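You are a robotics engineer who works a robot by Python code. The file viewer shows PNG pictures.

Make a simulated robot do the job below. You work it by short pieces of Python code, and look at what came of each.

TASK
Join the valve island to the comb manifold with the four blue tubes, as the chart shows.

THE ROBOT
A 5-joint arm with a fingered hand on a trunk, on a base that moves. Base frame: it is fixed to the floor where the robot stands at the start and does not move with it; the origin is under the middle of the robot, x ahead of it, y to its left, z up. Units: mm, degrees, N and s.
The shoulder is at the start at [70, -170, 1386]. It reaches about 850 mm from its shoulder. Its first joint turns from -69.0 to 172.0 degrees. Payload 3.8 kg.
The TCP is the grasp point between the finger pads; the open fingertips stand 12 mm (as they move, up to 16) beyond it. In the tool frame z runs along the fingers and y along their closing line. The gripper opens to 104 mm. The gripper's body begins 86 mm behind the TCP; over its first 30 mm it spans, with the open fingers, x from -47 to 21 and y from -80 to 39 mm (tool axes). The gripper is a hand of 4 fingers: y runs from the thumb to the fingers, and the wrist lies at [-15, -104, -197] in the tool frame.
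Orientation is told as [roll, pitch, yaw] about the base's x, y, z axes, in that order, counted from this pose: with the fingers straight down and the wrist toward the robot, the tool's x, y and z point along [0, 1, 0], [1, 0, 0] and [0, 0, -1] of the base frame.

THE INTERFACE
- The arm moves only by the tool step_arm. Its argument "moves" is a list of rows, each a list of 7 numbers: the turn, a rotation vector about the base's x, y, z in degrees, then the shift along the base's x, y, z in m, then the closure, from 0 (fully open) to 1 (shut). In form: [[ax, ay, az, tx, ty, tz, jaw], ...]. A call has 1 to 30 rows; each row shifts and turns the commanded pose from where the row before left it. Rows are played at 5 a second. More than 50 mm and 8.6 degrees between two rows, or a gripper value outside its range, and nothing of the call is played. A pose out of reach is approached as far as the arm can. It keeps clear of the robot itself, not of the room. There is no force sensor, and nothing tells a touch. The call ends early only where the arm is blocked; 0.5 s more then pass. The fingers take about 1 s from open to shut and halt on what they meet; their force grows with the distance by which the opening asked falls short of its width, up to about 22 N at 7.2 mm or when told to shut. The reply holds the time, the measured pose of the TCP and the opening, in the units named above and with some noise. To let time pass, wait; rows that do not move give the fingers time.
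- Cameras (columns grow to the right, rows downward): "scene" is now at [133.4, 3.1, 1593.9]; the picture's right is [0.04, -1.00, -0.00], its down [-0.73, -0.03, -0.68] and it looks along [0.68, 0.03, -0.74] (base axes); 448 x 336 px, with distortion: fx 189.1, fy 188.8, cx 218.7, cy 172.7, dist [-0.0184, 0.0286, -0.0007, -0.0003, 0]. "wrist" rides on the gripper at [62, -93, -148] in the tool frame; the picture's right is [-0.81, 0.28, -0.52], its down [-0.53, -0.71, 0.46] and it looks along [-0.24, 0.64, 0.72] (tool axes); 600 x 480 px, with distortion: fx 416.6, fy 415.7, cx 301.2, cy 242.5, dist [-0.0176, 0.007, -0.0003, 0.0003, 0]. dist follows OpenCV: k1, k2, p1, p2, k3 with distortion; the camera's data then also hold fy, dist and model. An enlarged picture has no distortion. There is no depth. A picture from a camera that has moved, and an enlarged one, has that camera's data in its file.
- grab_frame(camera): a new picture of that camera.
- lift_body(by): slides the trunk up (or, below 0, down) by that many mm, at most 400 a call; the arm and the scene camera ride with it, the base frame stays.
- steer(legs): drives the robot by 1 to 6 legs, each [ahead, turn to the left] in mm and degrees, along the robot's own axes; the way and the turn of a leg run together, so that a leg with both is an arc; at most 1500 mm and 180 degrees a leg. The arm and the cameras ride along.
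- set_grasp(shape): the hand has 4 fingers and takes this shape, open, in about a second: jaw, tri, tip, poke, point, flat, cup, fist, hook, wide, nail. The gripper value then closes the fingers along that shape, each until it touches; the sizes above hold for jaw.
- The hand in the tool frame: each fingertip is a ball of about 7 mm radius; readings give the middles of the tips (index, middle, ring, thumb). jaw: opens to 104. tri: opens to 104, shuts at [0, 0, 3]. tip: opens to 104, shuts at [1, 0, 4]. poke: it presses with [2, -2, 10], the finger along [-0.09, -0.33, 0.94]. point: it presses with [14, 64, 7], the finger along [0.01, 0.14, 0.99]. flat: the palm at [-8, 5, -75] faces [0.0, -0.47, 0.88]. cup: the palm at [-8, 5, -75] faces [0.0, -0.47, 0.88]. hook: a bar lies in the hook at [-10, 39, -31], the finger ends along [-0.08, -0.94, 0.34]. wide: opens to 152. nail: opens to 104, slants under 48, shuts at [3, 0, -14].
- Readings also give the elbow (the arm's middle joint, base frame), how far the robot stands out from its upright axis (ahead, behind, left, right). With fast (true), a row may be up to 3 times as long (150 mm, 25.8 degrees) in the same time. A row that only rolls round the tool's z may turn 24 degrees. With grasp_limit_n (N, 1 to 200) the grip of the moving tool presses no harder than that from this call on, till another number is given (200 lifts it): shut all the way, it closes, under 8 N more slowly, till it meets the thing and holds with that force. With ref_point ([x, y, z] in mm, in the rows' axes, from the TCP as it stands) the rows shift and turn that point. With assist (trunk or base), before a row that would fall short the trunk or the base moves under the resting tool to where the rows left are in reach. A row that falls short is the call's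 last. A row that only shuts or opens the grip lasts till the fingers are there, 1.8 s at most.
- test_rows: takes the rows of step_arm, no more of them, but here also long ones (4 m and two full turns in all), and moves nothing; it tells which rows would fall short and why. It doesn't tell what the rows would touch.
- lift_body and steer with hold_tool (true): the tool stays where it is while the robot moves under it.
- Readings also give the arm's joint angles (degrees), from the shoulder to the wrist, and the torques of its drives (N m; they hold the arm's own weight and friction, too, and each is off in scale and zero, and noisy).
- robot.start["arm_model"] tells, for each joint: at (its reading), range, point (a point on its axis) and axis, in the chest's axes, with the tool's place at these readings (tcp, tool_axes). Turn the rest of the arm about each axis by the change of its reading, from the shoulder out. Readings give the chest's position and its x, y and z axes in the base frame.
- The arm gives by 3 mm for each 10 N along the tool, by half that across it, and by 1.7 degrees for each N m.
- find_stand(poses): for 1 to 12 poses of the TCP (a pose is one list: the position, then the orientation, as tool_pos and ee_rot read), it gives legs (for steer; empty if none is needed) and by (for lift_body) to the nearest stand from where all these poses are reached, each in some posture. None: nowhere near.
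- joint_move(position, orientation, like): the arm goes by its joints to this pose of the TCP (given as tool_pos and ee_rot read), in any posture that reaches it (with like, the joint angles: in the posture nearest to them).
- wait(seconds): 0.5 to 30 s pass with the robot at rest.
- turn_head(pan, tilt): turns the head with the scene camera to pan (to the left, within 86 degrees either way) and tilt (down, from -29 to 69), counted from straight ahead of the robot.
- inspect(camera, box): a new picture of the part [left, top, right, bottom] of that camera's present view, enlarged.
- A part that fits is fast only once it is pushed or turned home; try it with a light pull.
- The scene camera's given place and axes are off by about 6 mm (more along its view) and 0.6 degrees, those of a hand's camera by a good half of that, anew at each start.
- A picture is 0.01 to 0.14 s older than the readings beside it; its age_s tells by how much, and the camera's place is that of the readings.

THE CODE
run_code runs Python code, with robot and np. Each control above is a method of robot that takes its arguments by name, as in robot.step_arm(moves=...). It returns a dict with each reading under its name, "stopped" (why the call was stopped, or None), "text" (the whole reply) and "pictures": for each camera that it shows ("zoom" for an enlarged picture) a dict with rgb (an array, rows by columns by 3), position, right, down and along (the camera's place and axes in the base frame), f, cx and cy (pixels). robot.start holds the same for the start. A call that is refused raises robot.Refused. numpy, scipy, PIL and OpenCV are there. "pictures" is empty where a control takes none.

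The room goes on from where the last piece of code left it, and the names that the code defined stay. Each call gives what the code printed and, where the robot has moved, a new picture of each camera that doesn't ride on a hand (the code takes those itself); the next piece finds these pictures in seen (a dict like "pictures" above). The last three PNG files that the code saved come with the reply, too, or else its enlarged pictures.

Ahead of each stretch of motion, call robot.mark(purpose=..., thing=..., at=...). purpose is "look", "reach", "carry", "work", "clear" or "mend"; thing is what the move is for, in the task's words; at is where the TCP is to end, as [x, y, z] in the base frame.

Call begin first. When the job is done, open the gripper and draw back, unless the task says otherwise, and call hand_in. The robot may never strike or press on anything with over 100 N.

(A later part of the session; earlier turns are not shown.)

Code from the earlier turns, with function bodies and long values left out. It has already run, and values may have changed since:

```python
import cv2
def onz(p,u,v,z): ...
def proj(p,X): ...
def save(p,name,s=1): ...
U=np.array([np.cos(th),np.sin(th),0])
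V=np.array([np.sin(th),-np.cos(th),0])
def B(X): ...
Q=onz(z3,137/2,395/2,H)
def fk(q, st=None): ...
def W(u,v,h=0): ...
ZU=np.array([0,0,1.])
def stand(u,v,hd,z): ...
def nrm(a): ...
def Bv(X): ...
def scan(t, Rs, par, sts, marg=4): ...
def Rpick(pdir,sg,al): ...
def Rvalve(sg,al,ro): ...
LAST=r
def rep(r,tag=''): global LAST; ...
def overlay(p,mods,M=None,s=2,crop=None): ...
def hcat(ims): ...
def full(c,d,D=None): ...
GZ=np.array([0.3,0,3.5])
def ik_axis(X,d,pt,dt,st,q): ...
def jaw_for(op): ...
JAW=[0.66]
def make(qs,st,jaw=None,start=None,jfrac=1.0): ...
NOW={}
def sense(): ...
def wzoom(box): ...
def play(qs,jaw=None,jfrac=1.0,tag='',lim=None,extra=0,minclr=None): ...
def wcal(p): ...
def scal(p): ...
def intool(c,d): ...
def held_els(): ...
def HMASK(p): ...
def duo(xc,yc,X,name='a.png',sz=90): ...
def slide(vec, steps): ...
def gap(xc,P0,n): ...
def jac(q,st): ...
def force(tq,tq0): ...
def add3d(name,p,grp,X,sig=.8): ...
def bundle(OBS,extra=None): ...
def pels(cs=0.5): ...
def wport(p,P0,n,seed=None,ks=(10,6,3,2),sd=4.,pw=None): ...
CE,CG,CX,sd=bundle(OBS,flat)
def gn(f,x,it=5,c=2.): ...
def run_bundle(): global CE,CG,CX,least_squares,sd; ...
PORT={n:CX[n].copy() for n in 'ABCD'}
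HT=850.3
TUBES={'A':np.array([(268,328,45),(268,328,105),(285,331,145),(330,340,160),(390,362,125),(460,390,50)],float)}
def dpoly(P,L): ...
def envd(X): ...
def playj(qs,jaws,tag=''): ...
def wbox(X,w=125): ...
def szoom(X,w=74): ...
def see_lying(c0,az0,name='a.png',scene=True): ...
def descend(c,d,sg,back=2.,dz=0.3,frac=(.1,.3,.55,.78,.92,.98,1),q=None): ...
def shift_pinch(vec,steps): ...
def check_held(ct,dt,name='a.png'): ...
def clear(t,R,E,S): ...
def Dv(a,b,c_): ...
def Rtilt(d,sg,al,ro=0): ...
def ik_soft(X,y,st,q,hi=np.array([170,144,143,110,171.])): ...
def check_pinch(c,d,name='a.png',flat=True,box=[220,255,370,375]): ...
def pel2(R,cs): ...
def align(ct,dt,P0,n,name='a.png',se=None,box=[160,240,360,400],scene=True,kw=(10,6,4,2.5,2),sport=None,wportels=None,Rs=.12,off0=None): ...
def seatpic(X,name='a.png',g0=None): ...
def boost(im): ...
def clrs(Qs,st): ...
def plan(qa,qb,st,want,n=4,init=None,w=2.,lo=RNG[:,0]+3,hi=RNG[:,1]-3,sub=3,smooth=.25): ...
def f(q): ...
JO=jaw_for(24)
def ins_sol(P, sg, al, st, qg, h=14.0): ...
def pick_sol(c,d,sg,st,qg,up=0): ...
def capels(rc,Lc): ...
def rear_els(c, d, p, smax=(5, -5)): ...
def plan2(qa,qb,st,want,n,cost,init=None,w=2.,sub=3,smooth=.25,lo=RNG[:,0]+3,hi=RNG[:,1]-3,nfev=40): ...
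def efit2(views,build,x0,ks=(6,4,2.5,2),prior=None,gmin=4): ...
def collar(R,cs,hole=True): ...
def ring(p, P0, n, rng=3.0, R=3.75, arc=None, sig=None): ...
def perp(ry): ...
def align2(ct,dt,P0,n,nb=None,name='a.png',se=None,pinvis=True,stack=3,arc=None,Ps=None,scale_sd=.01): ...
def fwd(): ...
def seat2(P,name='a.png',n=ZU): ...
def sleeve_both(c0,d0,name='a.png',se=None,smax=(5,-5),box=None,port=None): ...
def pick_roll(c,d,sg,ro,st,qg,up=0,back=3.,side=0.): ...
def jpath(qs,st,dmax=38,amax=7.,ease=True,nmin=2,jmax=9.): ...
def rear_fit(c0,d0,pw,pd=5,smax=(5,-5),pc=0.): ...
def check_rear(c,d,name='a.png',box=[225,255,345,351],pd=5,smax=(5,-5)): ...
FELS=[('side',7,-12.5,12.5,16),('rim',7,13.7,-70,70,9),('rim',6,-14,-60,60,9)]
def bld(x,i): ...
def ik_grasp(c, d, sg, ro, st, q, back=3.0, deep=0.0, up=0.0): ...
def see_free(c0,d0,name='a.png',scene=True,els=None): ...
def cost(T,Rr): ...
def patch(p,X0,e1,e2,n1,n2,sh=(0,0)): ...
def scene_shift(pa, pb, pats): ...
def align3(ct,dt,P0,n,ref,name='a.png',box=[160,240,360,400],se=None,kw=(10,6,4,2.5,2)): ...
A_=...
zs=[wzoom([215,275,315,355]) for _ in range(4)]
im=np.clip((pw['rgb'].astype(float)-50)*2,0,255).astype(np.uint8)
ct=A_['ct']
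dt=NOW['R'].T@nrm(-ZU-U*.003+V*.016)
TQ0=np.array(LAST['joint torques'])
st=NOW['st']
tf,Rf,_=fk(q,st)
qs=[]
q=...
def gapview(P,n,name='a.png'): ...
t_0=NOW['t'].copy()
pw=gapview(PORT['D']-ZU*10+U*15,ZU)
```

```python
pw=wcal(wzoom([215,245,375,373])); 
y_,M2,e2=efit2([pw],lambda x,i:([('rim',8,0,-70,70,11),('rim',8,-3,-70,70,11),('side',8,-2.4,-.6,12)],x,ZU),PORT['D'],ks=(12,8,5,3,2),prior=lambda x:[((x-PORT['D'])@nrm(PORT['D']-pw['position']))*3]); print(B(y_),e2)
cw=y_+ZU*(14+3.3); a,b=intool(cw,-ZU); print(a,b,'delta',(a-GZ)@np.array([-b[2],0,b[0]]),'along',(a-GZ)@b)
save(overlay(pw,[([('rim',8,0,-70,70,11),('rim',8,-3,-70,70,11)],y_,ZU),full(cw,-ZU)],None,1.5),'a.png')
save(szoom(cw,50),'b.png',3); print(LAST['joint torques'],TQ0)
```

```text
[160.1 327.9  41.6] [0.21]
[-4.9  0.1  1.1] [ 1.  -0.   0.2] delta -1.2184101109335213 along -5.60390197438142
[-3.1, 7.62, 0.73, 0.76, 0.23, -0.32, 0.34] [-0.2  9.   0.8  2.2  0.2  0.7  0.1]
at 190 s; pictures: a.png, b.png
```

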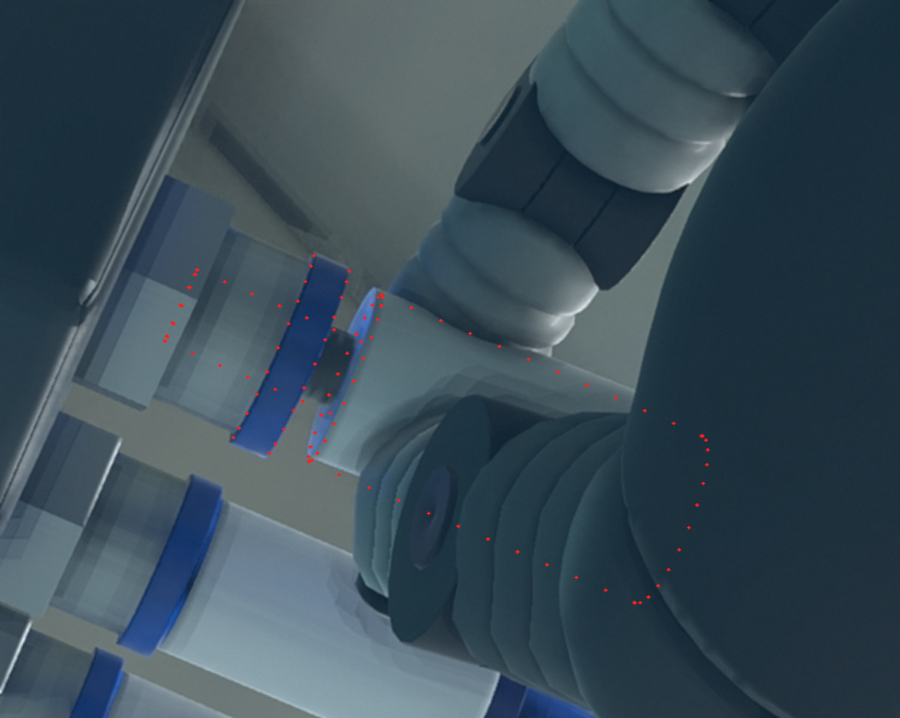

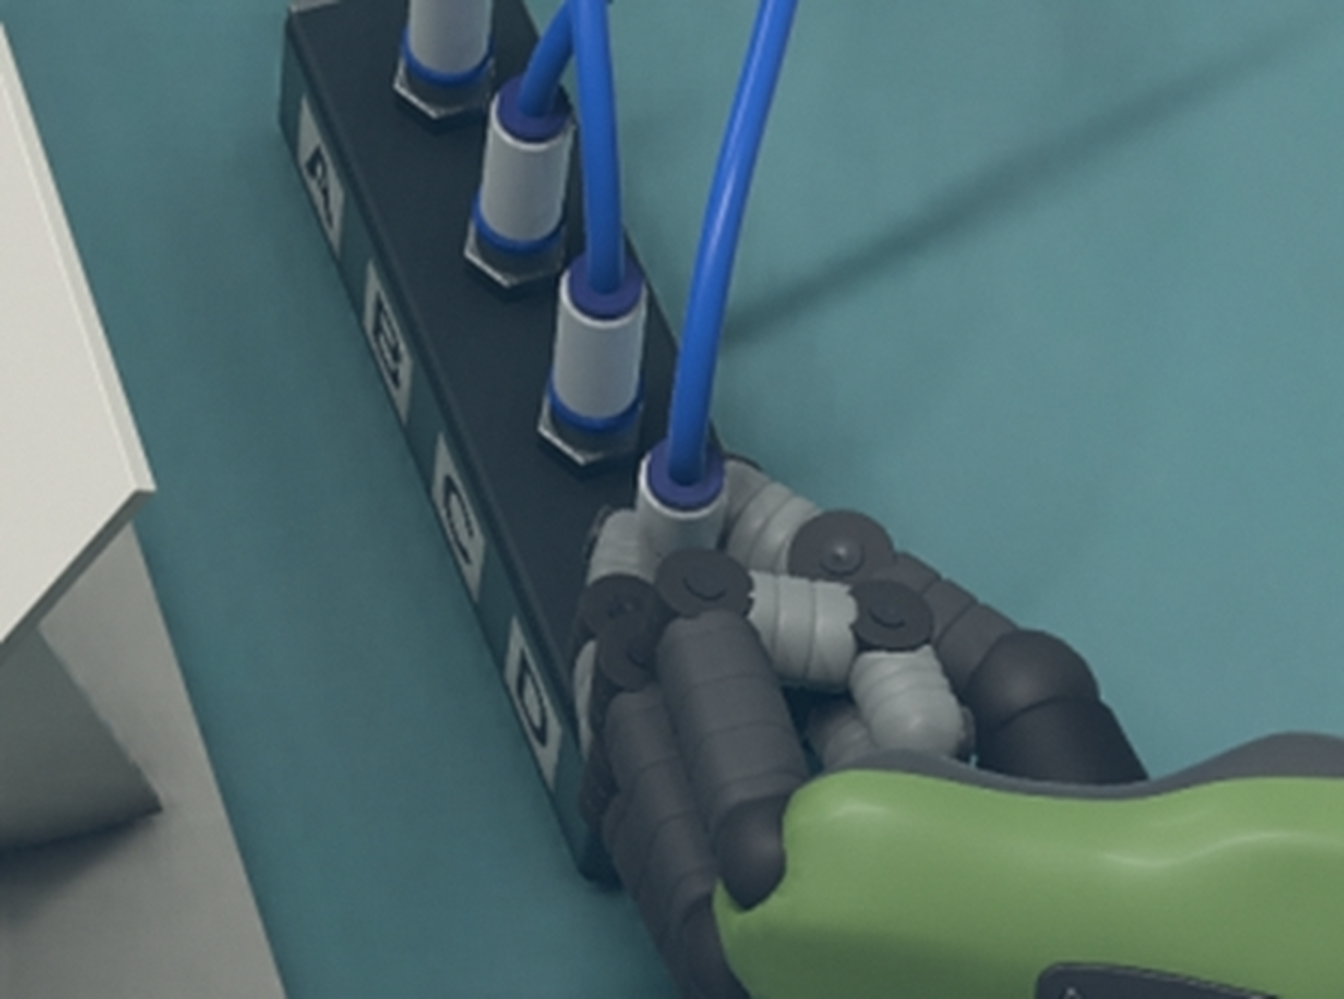

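```python
robot.mark(purpose='mend',thing='blue tube (fourth) in comb port D, grip anew',at=[float(x) for x in NOW['t']+ZU*9])
ct,dt=a,b
# the command stands 1.6 mm lower and (-1.9,+1.4) off the hand's place
qs=slide(-fwd()*1.5+ZU*10.8+U*1.9-V*1.4,[.1,.4,.8,1]); j=jaw_for(16)
r=playj(list(qs),[j,j,j,j])
a,b=intool(cw,-ZU); print(a,b,'delta',(a-GZ)@np.array([-b[2],0,b[0]]),'along',(a-GZ)@b,LAST['fingertips'][::3])
ct,dt=check_held(a,b)
```

```text
rows 4 clear [ 18.7  82.3  75.5 231.2   3.8 594.2  21.8]
 t=191.3 stop None tcpB [158.  328.7  63.6] open 17.5 q [-33.8  37.8  72.7  45.7 -50.2] st [-323.   110.4   27.3 1440.3] fk-err [-0.3 -0.5 -1. ] 0.06
   off target (B) [-1.   1.6 -2.5]
[3.  0.2 3.5] [ 1.  -0.   0.2] delta -0.6380897000983482 along 2.5918378137141236 [[1.2, 11.7, 3.1], [-1.7, -13.0, 0.8]]
sleeve in tool [3.8 0.1 3. ] [0.958, 0.024, 0.284] e 0.07 n 39 offset beyond tips -1.46 along 3.2
at 191 s; pictures: scene, a.png
```

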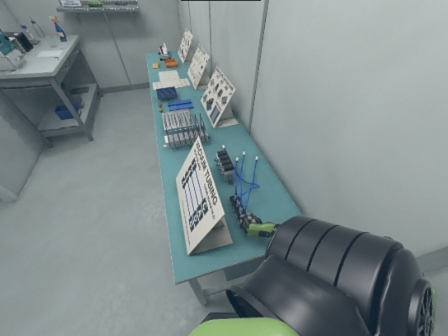

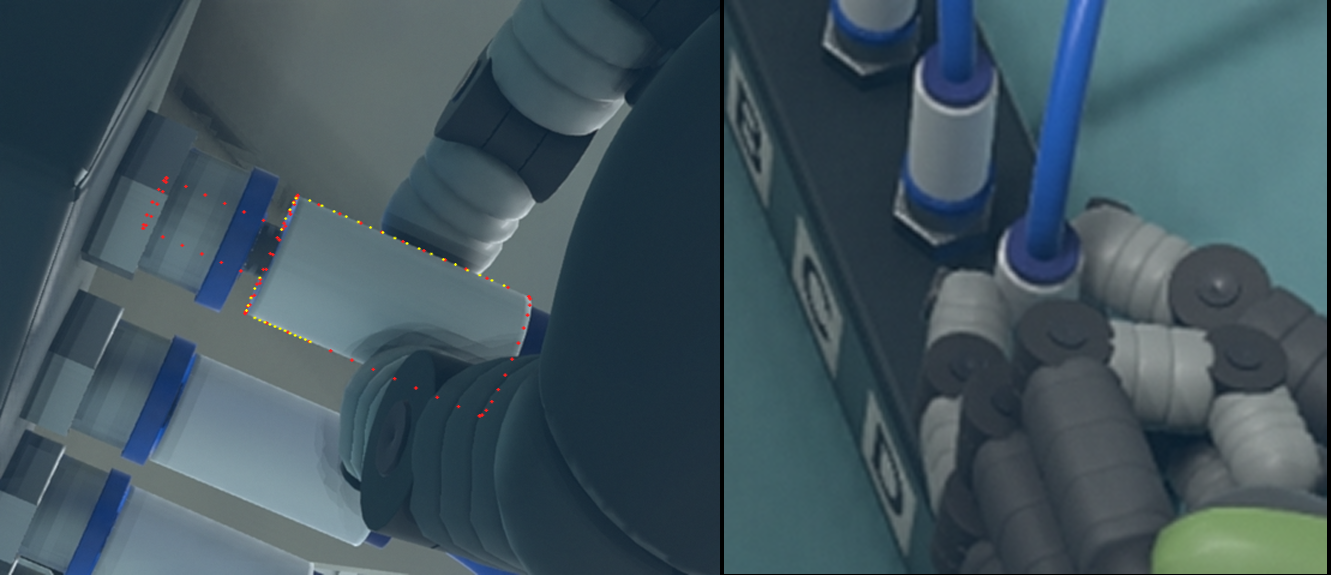

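```python
qs=slide(-fwd()*1.6+ZU*.5,[1]); rows=make(qs,NOW['st'],None,fk(NOW['q'],NOW['st'])[:2])+[[0,0,0,0,0,0,1.]]
r=robot.step_arm(moves=rows,grasp_limit_n=200); JAW[0]=1.; rep(r); sense()
a,b=intool(cw,-ZU); print(a,b,'delta',(a-GZ)@np.array([-b[2],0,b[0]]),'along',(a-GZ)@b,LAST['fingertips'][::3])
check_held(a,b); ct,dt=a,b; TQ1=np.array(LAST['joint torques']); print(force(TQ1,TQ0))
```

```text
t=192.3 stop None tcpB [157.2 327.4  63. ] open 13.2 q [-34.   37.8  72.8  45.9 -50.3] st [-323.1  110.4   27.3 1440.3] fk-err [-0.5 -1.6 -0.1] 0.15
[ 3.1 -0.9  4.1] [ 1.  -0.   0.2] delta -0.03302766860447822 along 2.8762723747044574 [[1.8, 10.0, 2.8], [-1.2, -11.2, 2.1]]
sleeve in tool [4.3 0.1 4.4] [0.976, -0.054, 0.211] e 0.21 n 42 offset beyond tips -0.00 along 4.1
[ 1.5 -0.9  0.7]
at 192 s; pictures: scene, a.png
```

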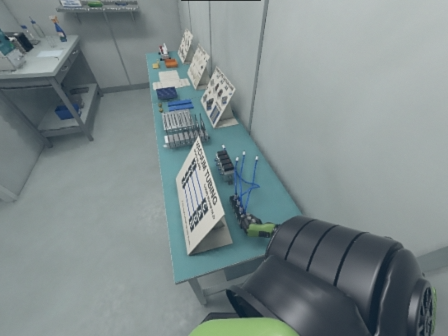

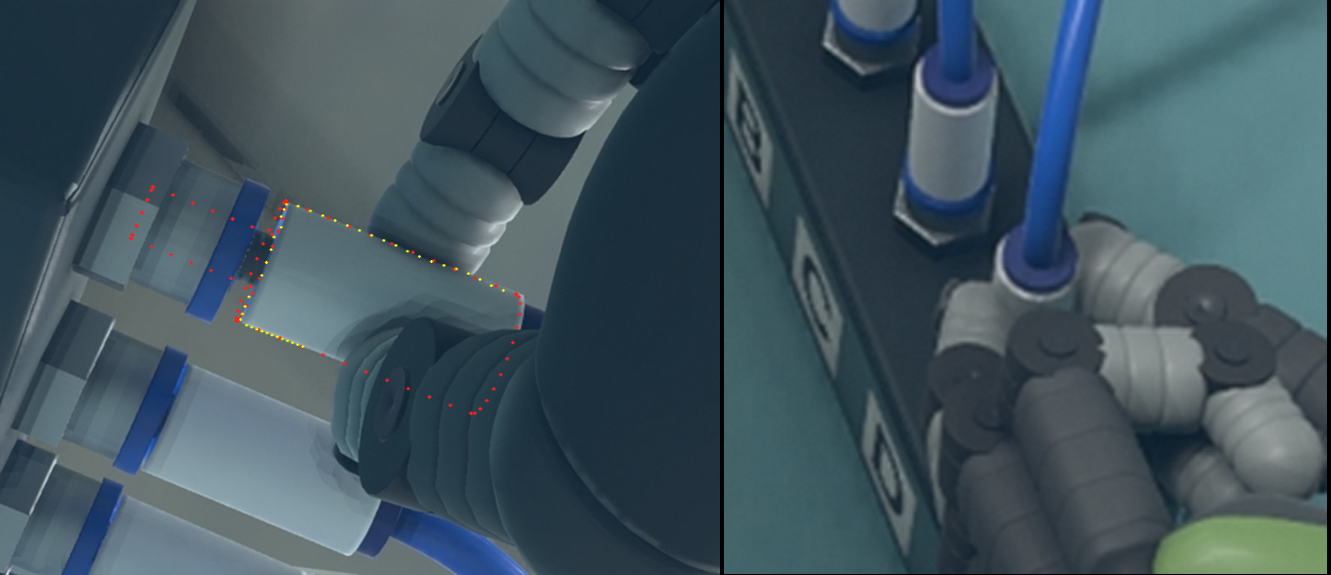

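```python
robot.mark(purpose='work',thing='press blue tube (fourth) home in comb port D',at=[float(x) for x in NOW['t']-ZU*8])
t_0=NOW['t'].copy()
r=play(slide(-ZU*10.5+V*1.2,[.25,.55,.82,1]),extra=1); print('force',force(LAST['joint torques'],TQ0),'moved',Bv(Q+NOW['t']-t_0),LAST['fingertips'][::3])
pw=gapview(PORT['D']-ZU*10+U*15,ZU)
```

```text
rows 5 clear [ 16.6  84.   75.2 233.1   0.9 596.1  23.9]
 t=193.5 stop None tcpB [155.6 327.3  56.4] open 12.0 q [-32.8  36.4  71.1  46.5 -51.2] st [-325.3  108.9   27.3 1438.1] fk-err [-1.1 -0.2 -1.6] 0.17
   off target (B) [-1.3 -1.9  3.3]
force [ 0.7  4.3 16.5] moved [-1.3 -0.7 -7. ] [[1.8, 10.0, 2.8], [-6.6, -11.6, 0.7]]
at 193 s; pictures: scene, a.png
```

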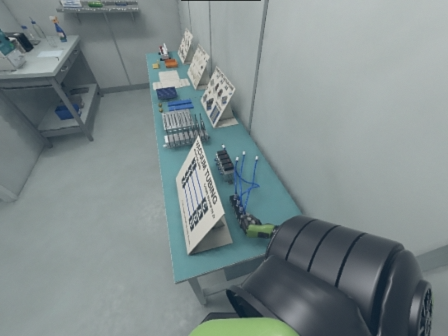

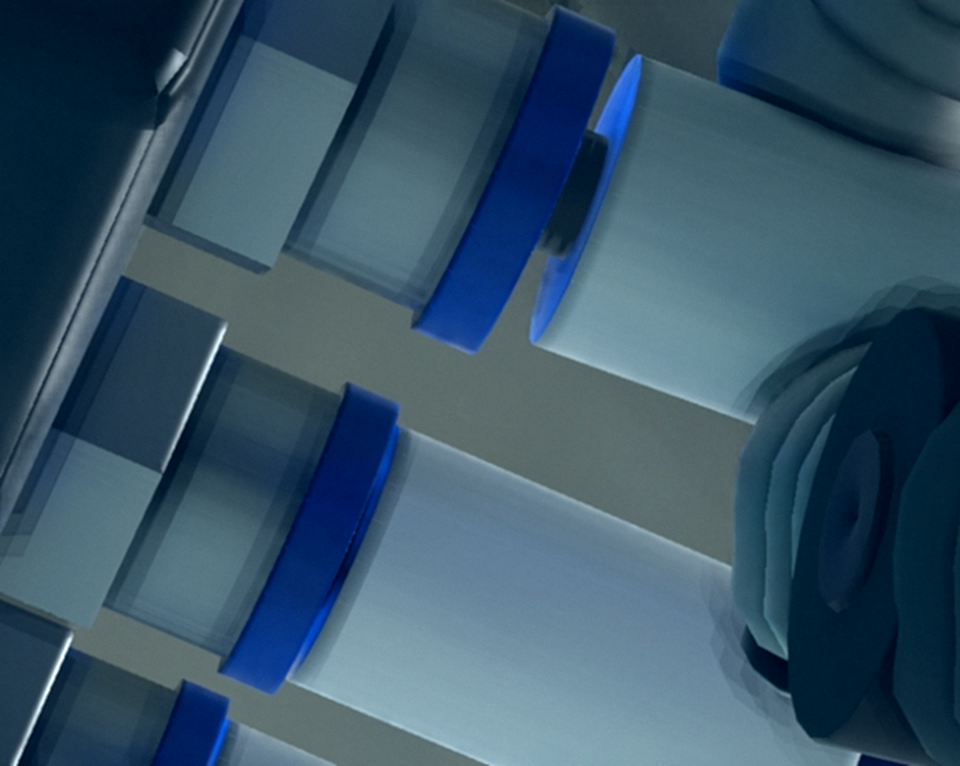

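```python
t_0=NOW['t'].copy()
r=play(slide(-ZU*2+V*3.2+U*1.2,[.4,.75,1]),extra=1); print('force',force(LAST['joint torques'],TQ0),'moved',Bv(Q+NOW['t']-t_0),LAST['fingertips'][::3])
pw=gapview(PORT['D']-ZU*10+U*15,ZU)
```

```text
rows 4 clear [ 15.8  89.9  75.9 233.3   2.  596.3  24.7]
 t=194.5 stop None tcpB [156.  328.1  54.5] open 11.7 q [-32.   35.7  69.6  47.1 -51.4] st [-323.5  108.2   27.3 1441.2] fk-err [ 1.2  0.5 -1.1] 0.10
   off target (B) [-0.3 -2.1  0.3]
force [-0.4 -0.5 13.9] moved [ 1.   1.  -1.8] [[2.4, 10.7, 2.9], [-4.8, -11.7, 1.5]]
at 194 s; pictures: scene, a.png
```

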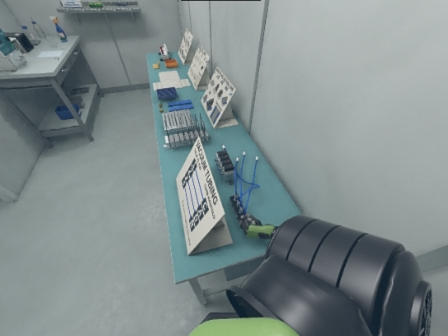

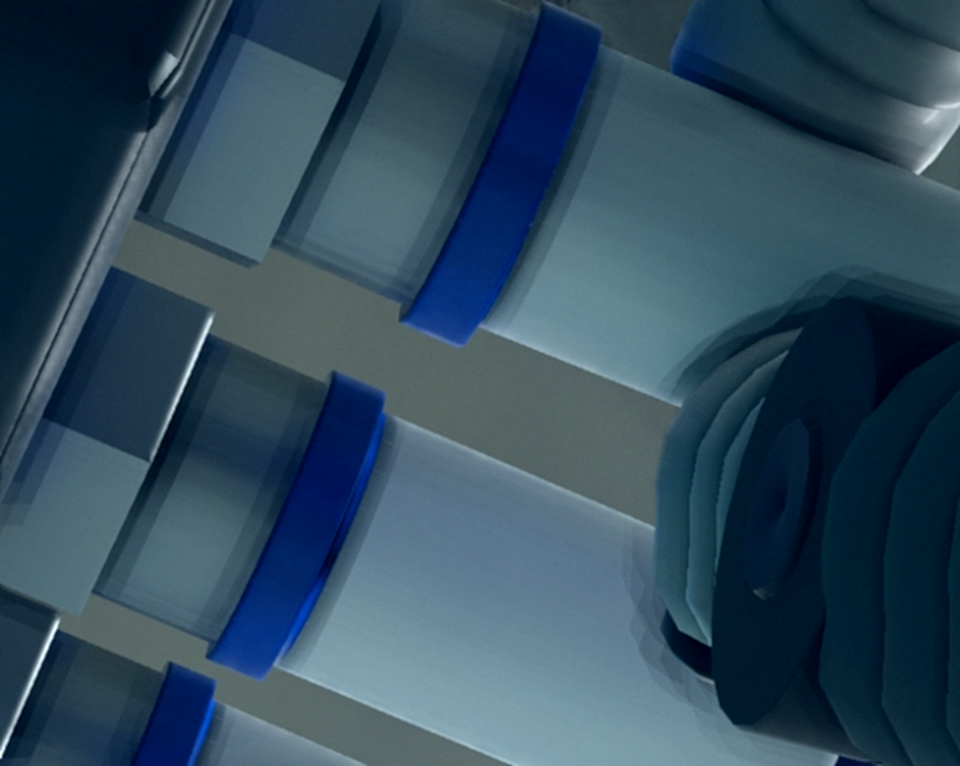

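```python
def seats(name='a.png',keys='ABCD'):
    ims=[]
    for k in keys:
        u,v=proj(wcal(NOW['w']),PORT[k]); x0=int(np.clip(u-25,0,550)); y0=int(np.clip(v-25,0,430)); g=wzoom([x0-12,y0,x0+62,y0+59]) if x0>12 and y0<420 else wzoom([max(x0-12,0),421,max(x0-12,0)+74,480])
        im=g['rgb']; im=cv2.resize(im,(600,480)); ims.append(np.clip((im[:,140:460].astype(float)-25)*1.7,0,255).astype(np.uint8))
    save(hcat(ims),name)
seats('b.png')
robot.mark(purpose='work',thing='light pull on the blue tube in comb port D',at=[float(x) for x in NOW['t']+ZU*8])
t_0=NOW['t'].copy()
r=play(slide(ZU*9.5-V*3.5-U*.6,[.3,.65,.9,1]),extra=1); print('force',force(LAST['joint torques'],TQ0),'moved',Bv(Q+NOW['t']-t_0),LAST['fingertips'][::3])
seats('a.png')
```

```text
rows 5 clear [ 18.4  86.6  75.3 233.7   4.8 596.7  23.7]
 t=195.5 stop None tcpB [155.8 330.9  59.9] open 11.6 q [-33.6  37.3  71.8  46.1 -50.3] st [-320.6  108.8   27.3 1441.5] fk-err [ 1.2  2.2 -0.2] 0.20
   off target (B) [ 0.4  6.  -3.6]
force [ 2.6 -5.1 -5.7] moved [-0.1  2.5  5.6] [[2.4, 10.7, 2.9], [0.2, -10.8, 0.5]]
at 196 s; pictures: scene, b.png, a.png
```

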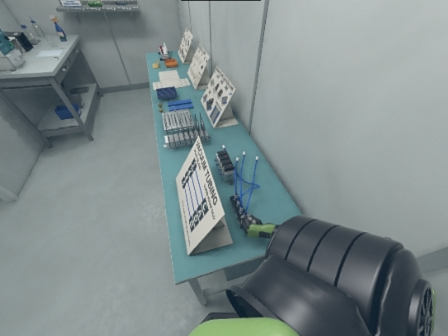

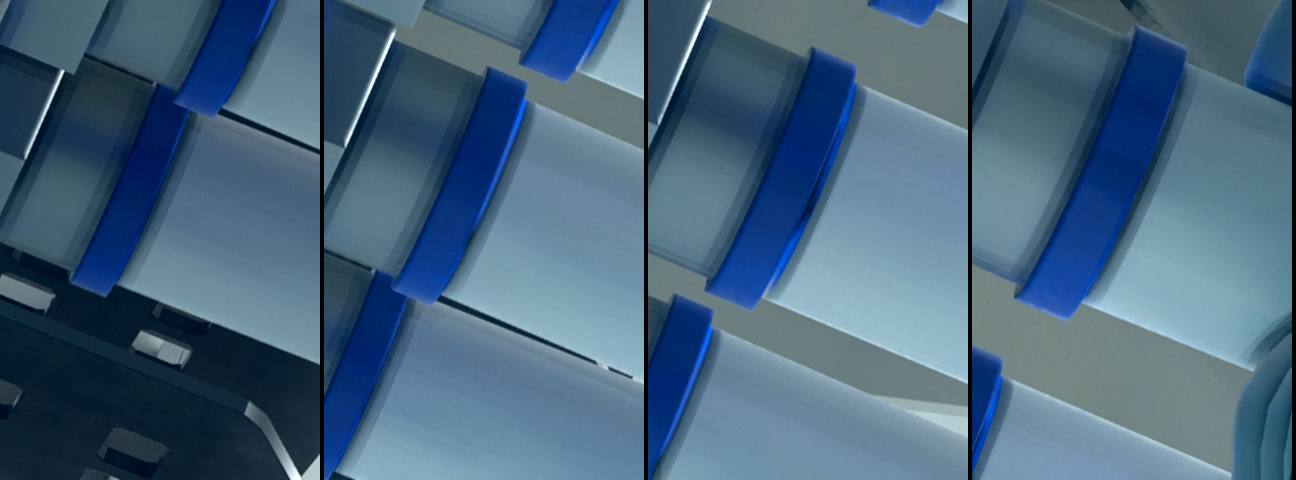

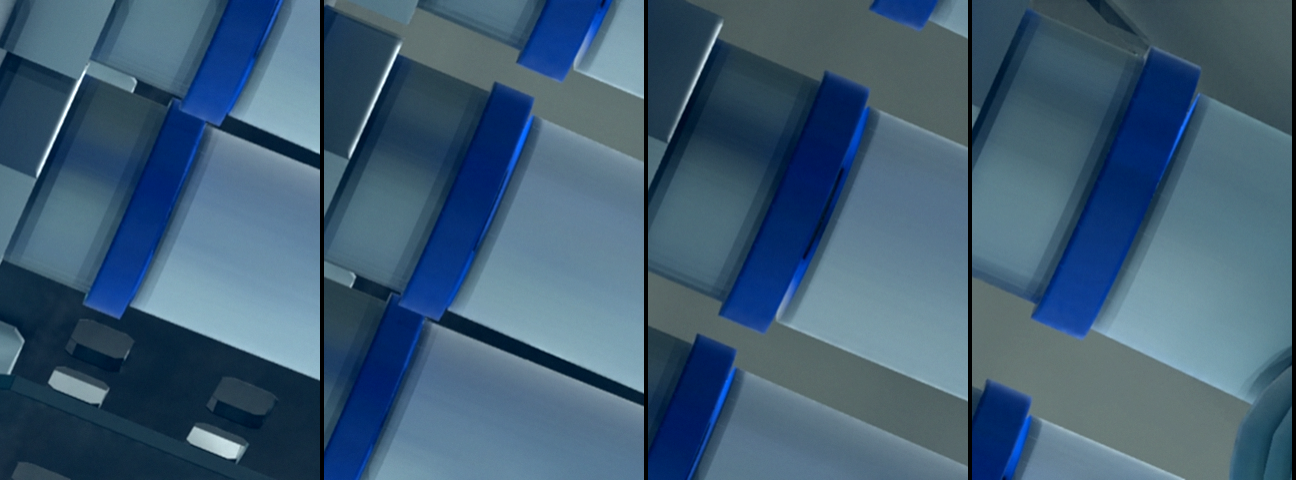

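```python
hz=fwd(); robot.mark(purpose='clear',thing='blue tube in comb port D',at=[float(x) for x in NOW['t']-hz*45+ZU*35])
q=NOW['q']; st=NOW['st']; tf,Rf,_=fk(q,st); qs=[]
for vec in [-ZU*2.5+V*1.5,-ZU*3.5+V*2,-ZU*3+V*2,-ZU*1-hz*6+V*2,-hz*18+ZU*6+V*2,-hz*34+ZU*20,-hz*45+ZU*35]:
    q,e=ik_axis(tf+Rf@ct+vec,Rf@dt,ct,dt,st,q); qs.append(q)
r=playj(qs,[1,jaw_for(12),JO,JO,JO,JO,JO]); print(LAST['fingertips'])
z=szoom(W(570,430,10),74); save(z,'a.png',3); save(NOW['w'],'b.png',1.5); ZF=z
```

```text
rows 7 clear [ 20.7  46.4  79.8 233.5   3.9 596.5  24.5]
 t=197.4 stop None tcpB [109.8 335.8  94. ] open 23.6 q [-43.9  45.3  78.2  53.4 -49.8] st [-322.5  111.8   27.3 1438.6] fk-err [ 1.4 -0.9 -0.2] 0.05
   off target (B) [-1.6  0.1 -0.6]
[[0.1, 19.3, 3.8], [-7.9, -3.7, -48.1], [-25.4, -6.7, -55.4], [0.3, -19.6, 2.9]]
at 197 s; pictures: scene, a.png, b.png
```

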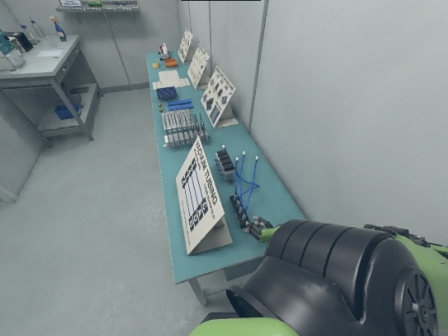

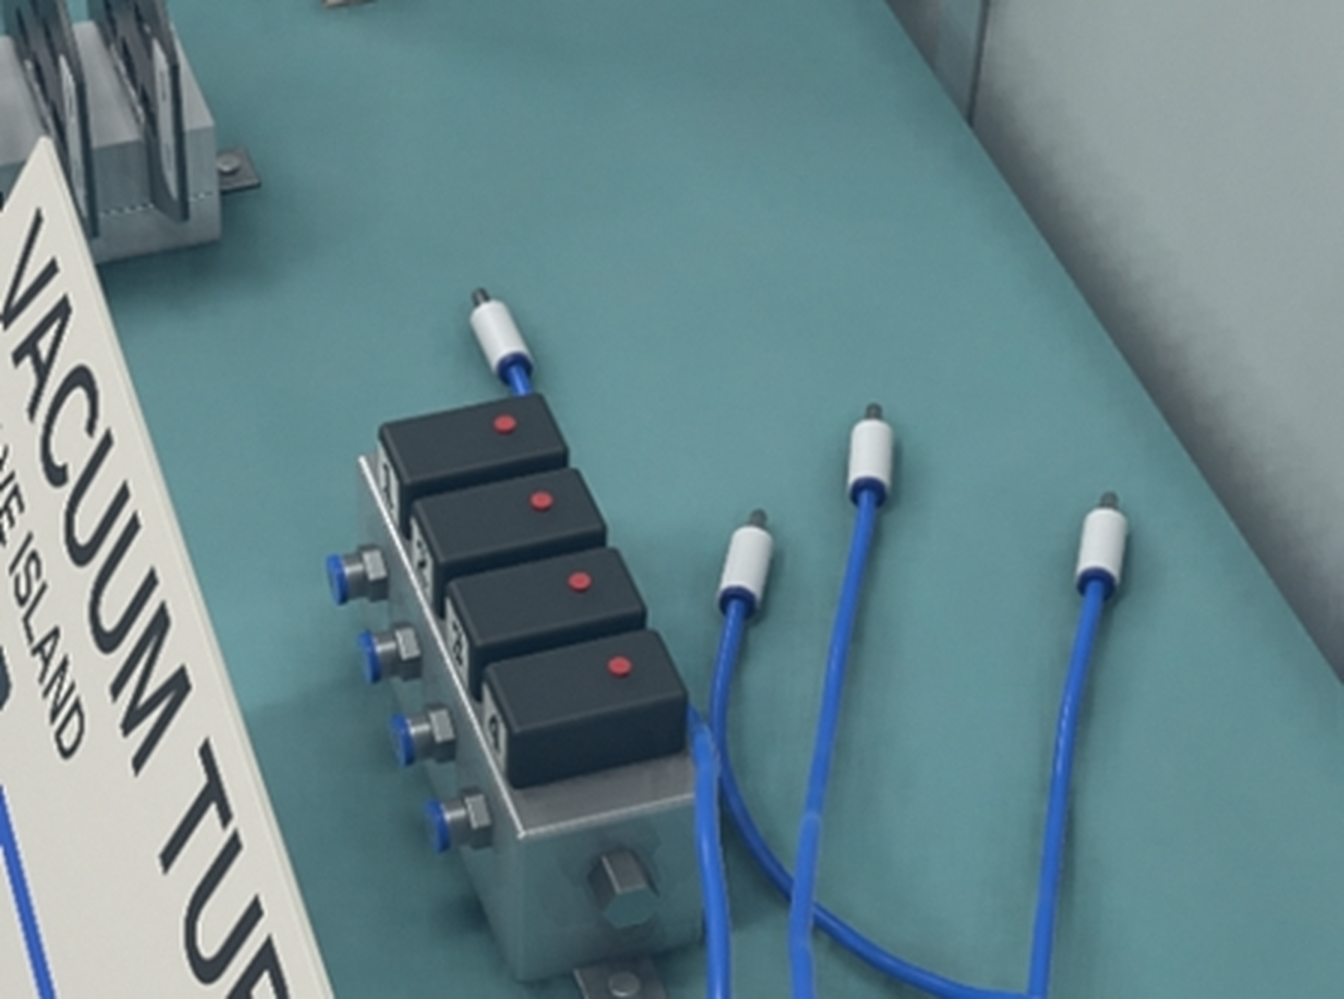

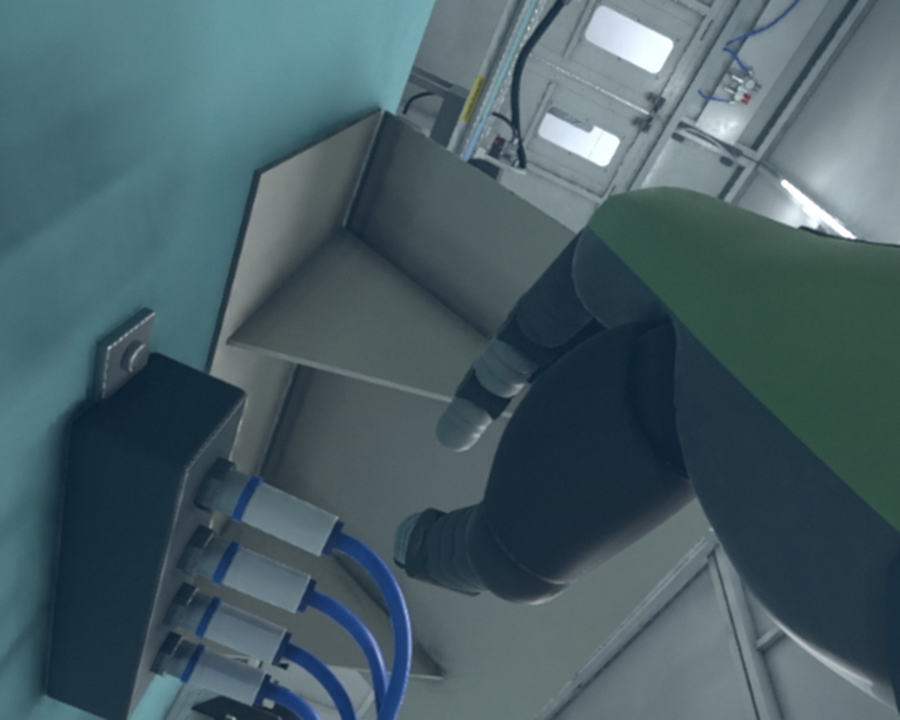

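```python
ps=scal(ZF); FAR={}; mods=[]
for k,uv,a0 in [('A',(498,335),3),('B',(747,560),40),('C',(871,455),30),('D',(1103,543),40)]:
    c0=onz(ps,uv[0]/3,uv[1]/3,HT+7); best=None
    for aa_ in (a0-10,a0,a0+10):
        d0=U*np.cos(np.radians(aa_))+V*np.sin(np.radians(aa_))
        bl=lambda x,i:(FELS,np.r_[x[:2],HT+7],U*np.cos(np.radians(x[2]))+V*np.sin(np.radians(x[2])))
        x,M,e=efit2([ps],bl,np.r_[c0[:2],aa_],ks=(6,4,2.5,2))
        if best is None or e[0]<best[0]: best=(e[0],x)
    _,c_,d_=bl(best[1],0); FAR[k]=(c_,d_); print(k,B(c_),'heading toward +v %.1f'%best[1][2],best[0]); mods.append(full(c_,d_))
save(overlay(ps,mods,None,3),'a.png')
print({k:B(v).tolist() for k,v in CX.items() if k[0] in 'rv'})
for uv in [(335,578),(368,656),(400,738),(435,824)]:
    print([B(onz(ps,uv[0]/3,uv[1]/3,860+h)).tolist() for h in (25,32,39)])
```

```text
A [683.  403.4  -2.7] heading toward +v 0.4 0.46
B [549.1 444.6  -2.7] heading toward +v 29.7 0.32
C [585.9 503.6  -2.7] heading toward +v 24.2 0.29
D [522.4 559.9  -2.7] heading toward +v 30.3 0.34
{'r1': [550.3116385105767, 360.5228974359011, 83.35179093316128], 'r2': [513.976826567591, 360.26370292075575, 83.66035475072067], 'r3': [478.14781949489895, 360.2453449063024, 83.39889356018125], 'r4': [440.50076326136957, 359.463332137531, 84.84243682278588], 'vbolt': [396.4922170741067, 349.1512660048121, -3.717656333441141]}
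[[557.5380998904787, 307.9393009247088, 24.999999999999886], [550.5741261389145, 306.11351353592136, 31.999999999999886], [543.61015238735, 304.2877261471338, 38.999999999999886]]
[[521.2079649835285, 308.18641847148615, 25.0], [514.5790818421941, 306.3583517966526, 32.0], [507.9501987008597, 304.5302851218189, 39.000000000000114]]
[[484.8944737085795, 307.6543262796696, 25.0], [478.6005276651134, 305.8311673514687, 32.0], [472.3065816216472, 304.0080084232677, 38.999999999999886]]
[[448.35972638303116, 307.5287411536162, 25.0], [442.4027581902467, 305.7067405584805, 32.0], [436.44578999746193, 303.8847399633447, 39.000000000000114]]
at 197 s; pictures: a.png
```

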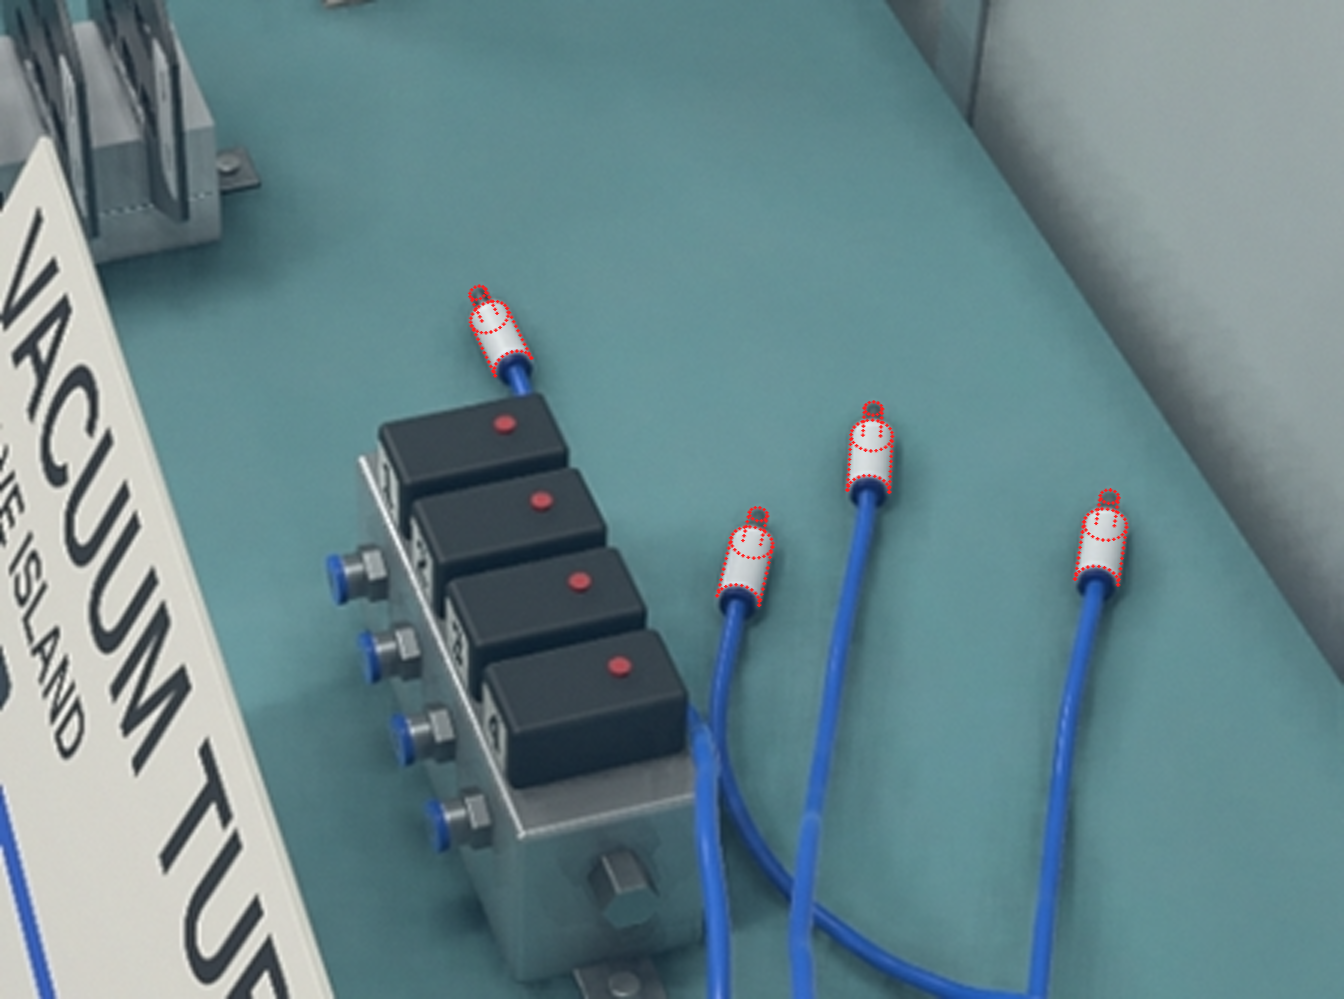

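```python
HP=np.array([[62,-93,-152,19],[40,-85,-155,14],[-15,-104,-197,46],[-15,-72,-153,37],[-13,-45,-120,31],[0,-10,-100,21],[-28,-10,-100,20],[-34,24,-75,14],[8,24,-75,14],
 [3,-33,-62,18],[3,-26,-88,19],[0,-36,-45,12],[0,-24,-18,9],[-28,28,-44,10],[-27,10,-39,9],[6,35,-33,9],[-11,35,-33,9],[6,31,-78,10],[6,26,-8,8],[-11,26,-8,8]],float)
VP={4:W(442.5,305,32),3:W(478.5,305,32),2:W(514.5,305,32),1:W(550.5,305,32)}
TUBES_SAVE=dict(TUBES); TUBES.clear()
G=np.array([(u,v,hd,z) for u in range(450,1151,50) for v in (-340,-300,-260,-220,-180) for hd in range(-110,1,5) for z in range(1080,1481,40)],float); STS=np.array([stand(*g) for g in G]); print(len(G))
SOL={}
par=np.arange(-20,31,5.)
for k,(c_,d_) in FAR.items():
    Rs=np.array([Rpick(d_,1,a) for a in par]); s=scan(c_+[0,0,6],Rs,par,STS); s=s[s[:,7]>1.5]; SOL[k]=s
    s0=s[np.abs(s[:,1])<3]; print(k,len(s),len(s0))
    gi=G[s0[:,0].astype(int)]
    for v in (-340,-300,-260,-220,-180):
        m=gi[:,1]==v
        if m.any(): print('    v',v,'u %d..%d hd %d..%d z %d..%d q4 %d..%d q6 %d..%d'%(gi[m,0].min(),gi[m,0].max(),gi[m,2].min(),gi[m,2].max(),gi[m,3].min(),gi[m,3].max(),s0[m,4].min(),s0[m,4].max(),s0[m,5].min(),s0[m,5].max()))
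par=np.arange(-70,31,5.)
for k,P in VP.items():
    Rs=np.array([Rvalve(1,0,a) for a in par]); s=scan(P-V*28+ZU*3,Rs,par,STS); s=s[s[:,7]>4]; SOL[k]=s; print(k,len(s))
    gi=G[s[:,0].astype(int)]
    for v in (-340,-300,-260,-220,-180):
        m=gi[:,1]==v
        if m.any(): print('    v',v,'u %d..%d hd %d..%d z %d..%d ro %d..%d clr %d'%(gi[m,0].min(),gi[m,0].max(),gi[m,2].min(),gi[m,2].max(),gi[m,3].min(),gi[m,3].max(),s[m,1].min(),s[m,1].max(),s[m,7].max()))
```

```text
18975
A 1415 0
B 1409 260
    v -340 u 600..950 hd -80..-40 z 1080..1400 q4 17..60 q6 -87..-36
    v -300 u 650..950 hd -90..-45 z 1080..1440 q4 19..68 q6 -88..-31
    v -260 u 650..1000 hd -100..-40 z 1080..1480 q4 21..76 q6 -92..-30
    v -220 u 700..1000 hd -105..-45 z 1080..1480 q4 20..84 q6 -90..-25
    v -180 u 750..1000 hd -110..0 z 1120..1480 q4 20..92 q6 -90..1
C 1558 217
    v -340 u 600..850 hd -65..-40 z 1080..1280 q4 15..46 q6 -79..-51
    v -300 u 650..900 hd -80..-45 z 1080..1360 q4 15..61 q6 -87..-36
    v -260 u 500..950 hd -90..-25 z 1080..1440 q4 22..73 q6 -92..-39
    v -220 u 450..1000 hd -95..-15 z 1080..1480 q4 18..77 q6 -89..-25
    v -180 u 700..1000 hd -110..-45 z 1160..1480 q4 18..84 q6 -88..-24
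D 470 76
    v -300 u 750..800 hd -55..-55 z 1080..1120 q4 20..32 q6 -72..-64
    v -260 u 700..850 hd -70..-55 z 1080..1320 q4 15..50 q6 -81..-43
    v -220 u 650..900 hd -80..-45 z 1080..1400 q4 21..55 q6 -80..-42
    v -180 u 450..950 hd -90..-25 z 1080..1480 q4 18..67 q6 -84..-31
4 1199
    v -340 u 450..1100 hd -75..-15 z 1080..1480 ro -29..9 clr 24
    v -300 u 450..1100 hd -80..-15 z 1080..1480 ro -29..4 clr 24
    v -260 u 600..1150 hd -85..-25 z 1080..1480 ro -29..9 clr 24
    v -220 u 650..1150 hd -95..-30 z 1080..1480 ro -29..7 clr 24
    v -180 u 750..1150 hd -100..-35 z 1080..1480 ro -29..9 clr 24
3 2442
    v -340 u 450..1100 hd -85..-5 z 1080..1480 ro -59..14 clr 25
    v -300 u 450..1150 hd -90..-10 z 1080..1480 ro -59..14 clr 25
    v -260 u 450..1150 hd -95..-5 z 1080..1480 ro -59..14 clr 25
    v -220 u 600..1150 hd -100..-5 z 1080..1480 ro -59..14 clr 25
    v -180 u 700..1150 hd -105..-10 z 1080..1480 ro -59..15 clr 25
2 2203
    v -340 u 450..1150 hd -90..-10 z 1080..1480 ro -34..24 clr 26
    v -300 u 450..1150 hd -95..-10 z 1080..1480 ro -34..24 clr 26
    v -260 u 450..1150 hd -100..-10 z 1080..1480 ro -33..24 clr 26
    v -220 u 600..1150 hd -105..-25 z 1080..1480 ro -34..24 clr 26
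    v -180 u 650..1150 hd -110..-25 z 1080..1480 ro -34..24 clr 26
1 2107
    v -340 u 450..1150 hd -95..-10 z 1120..1480 ro -19..29 clr 26
    v -300 u 450..1150 hd -100..-10 z 1120..1480 ro -19..29 clr 26
    v -260 u 450..1150 hd -105..-15 z 1120..1480 ro -19..29 clr 26
    v -220 u 500..1150 hd -110..-35 z 1160..1480 ro -19..29 clr 26
    v -180 u 600..1150 hd -110..-35 z 1200..1480 ro -19..29 clr 26
at 197 s; pictures: none, as the robot has not moved
```

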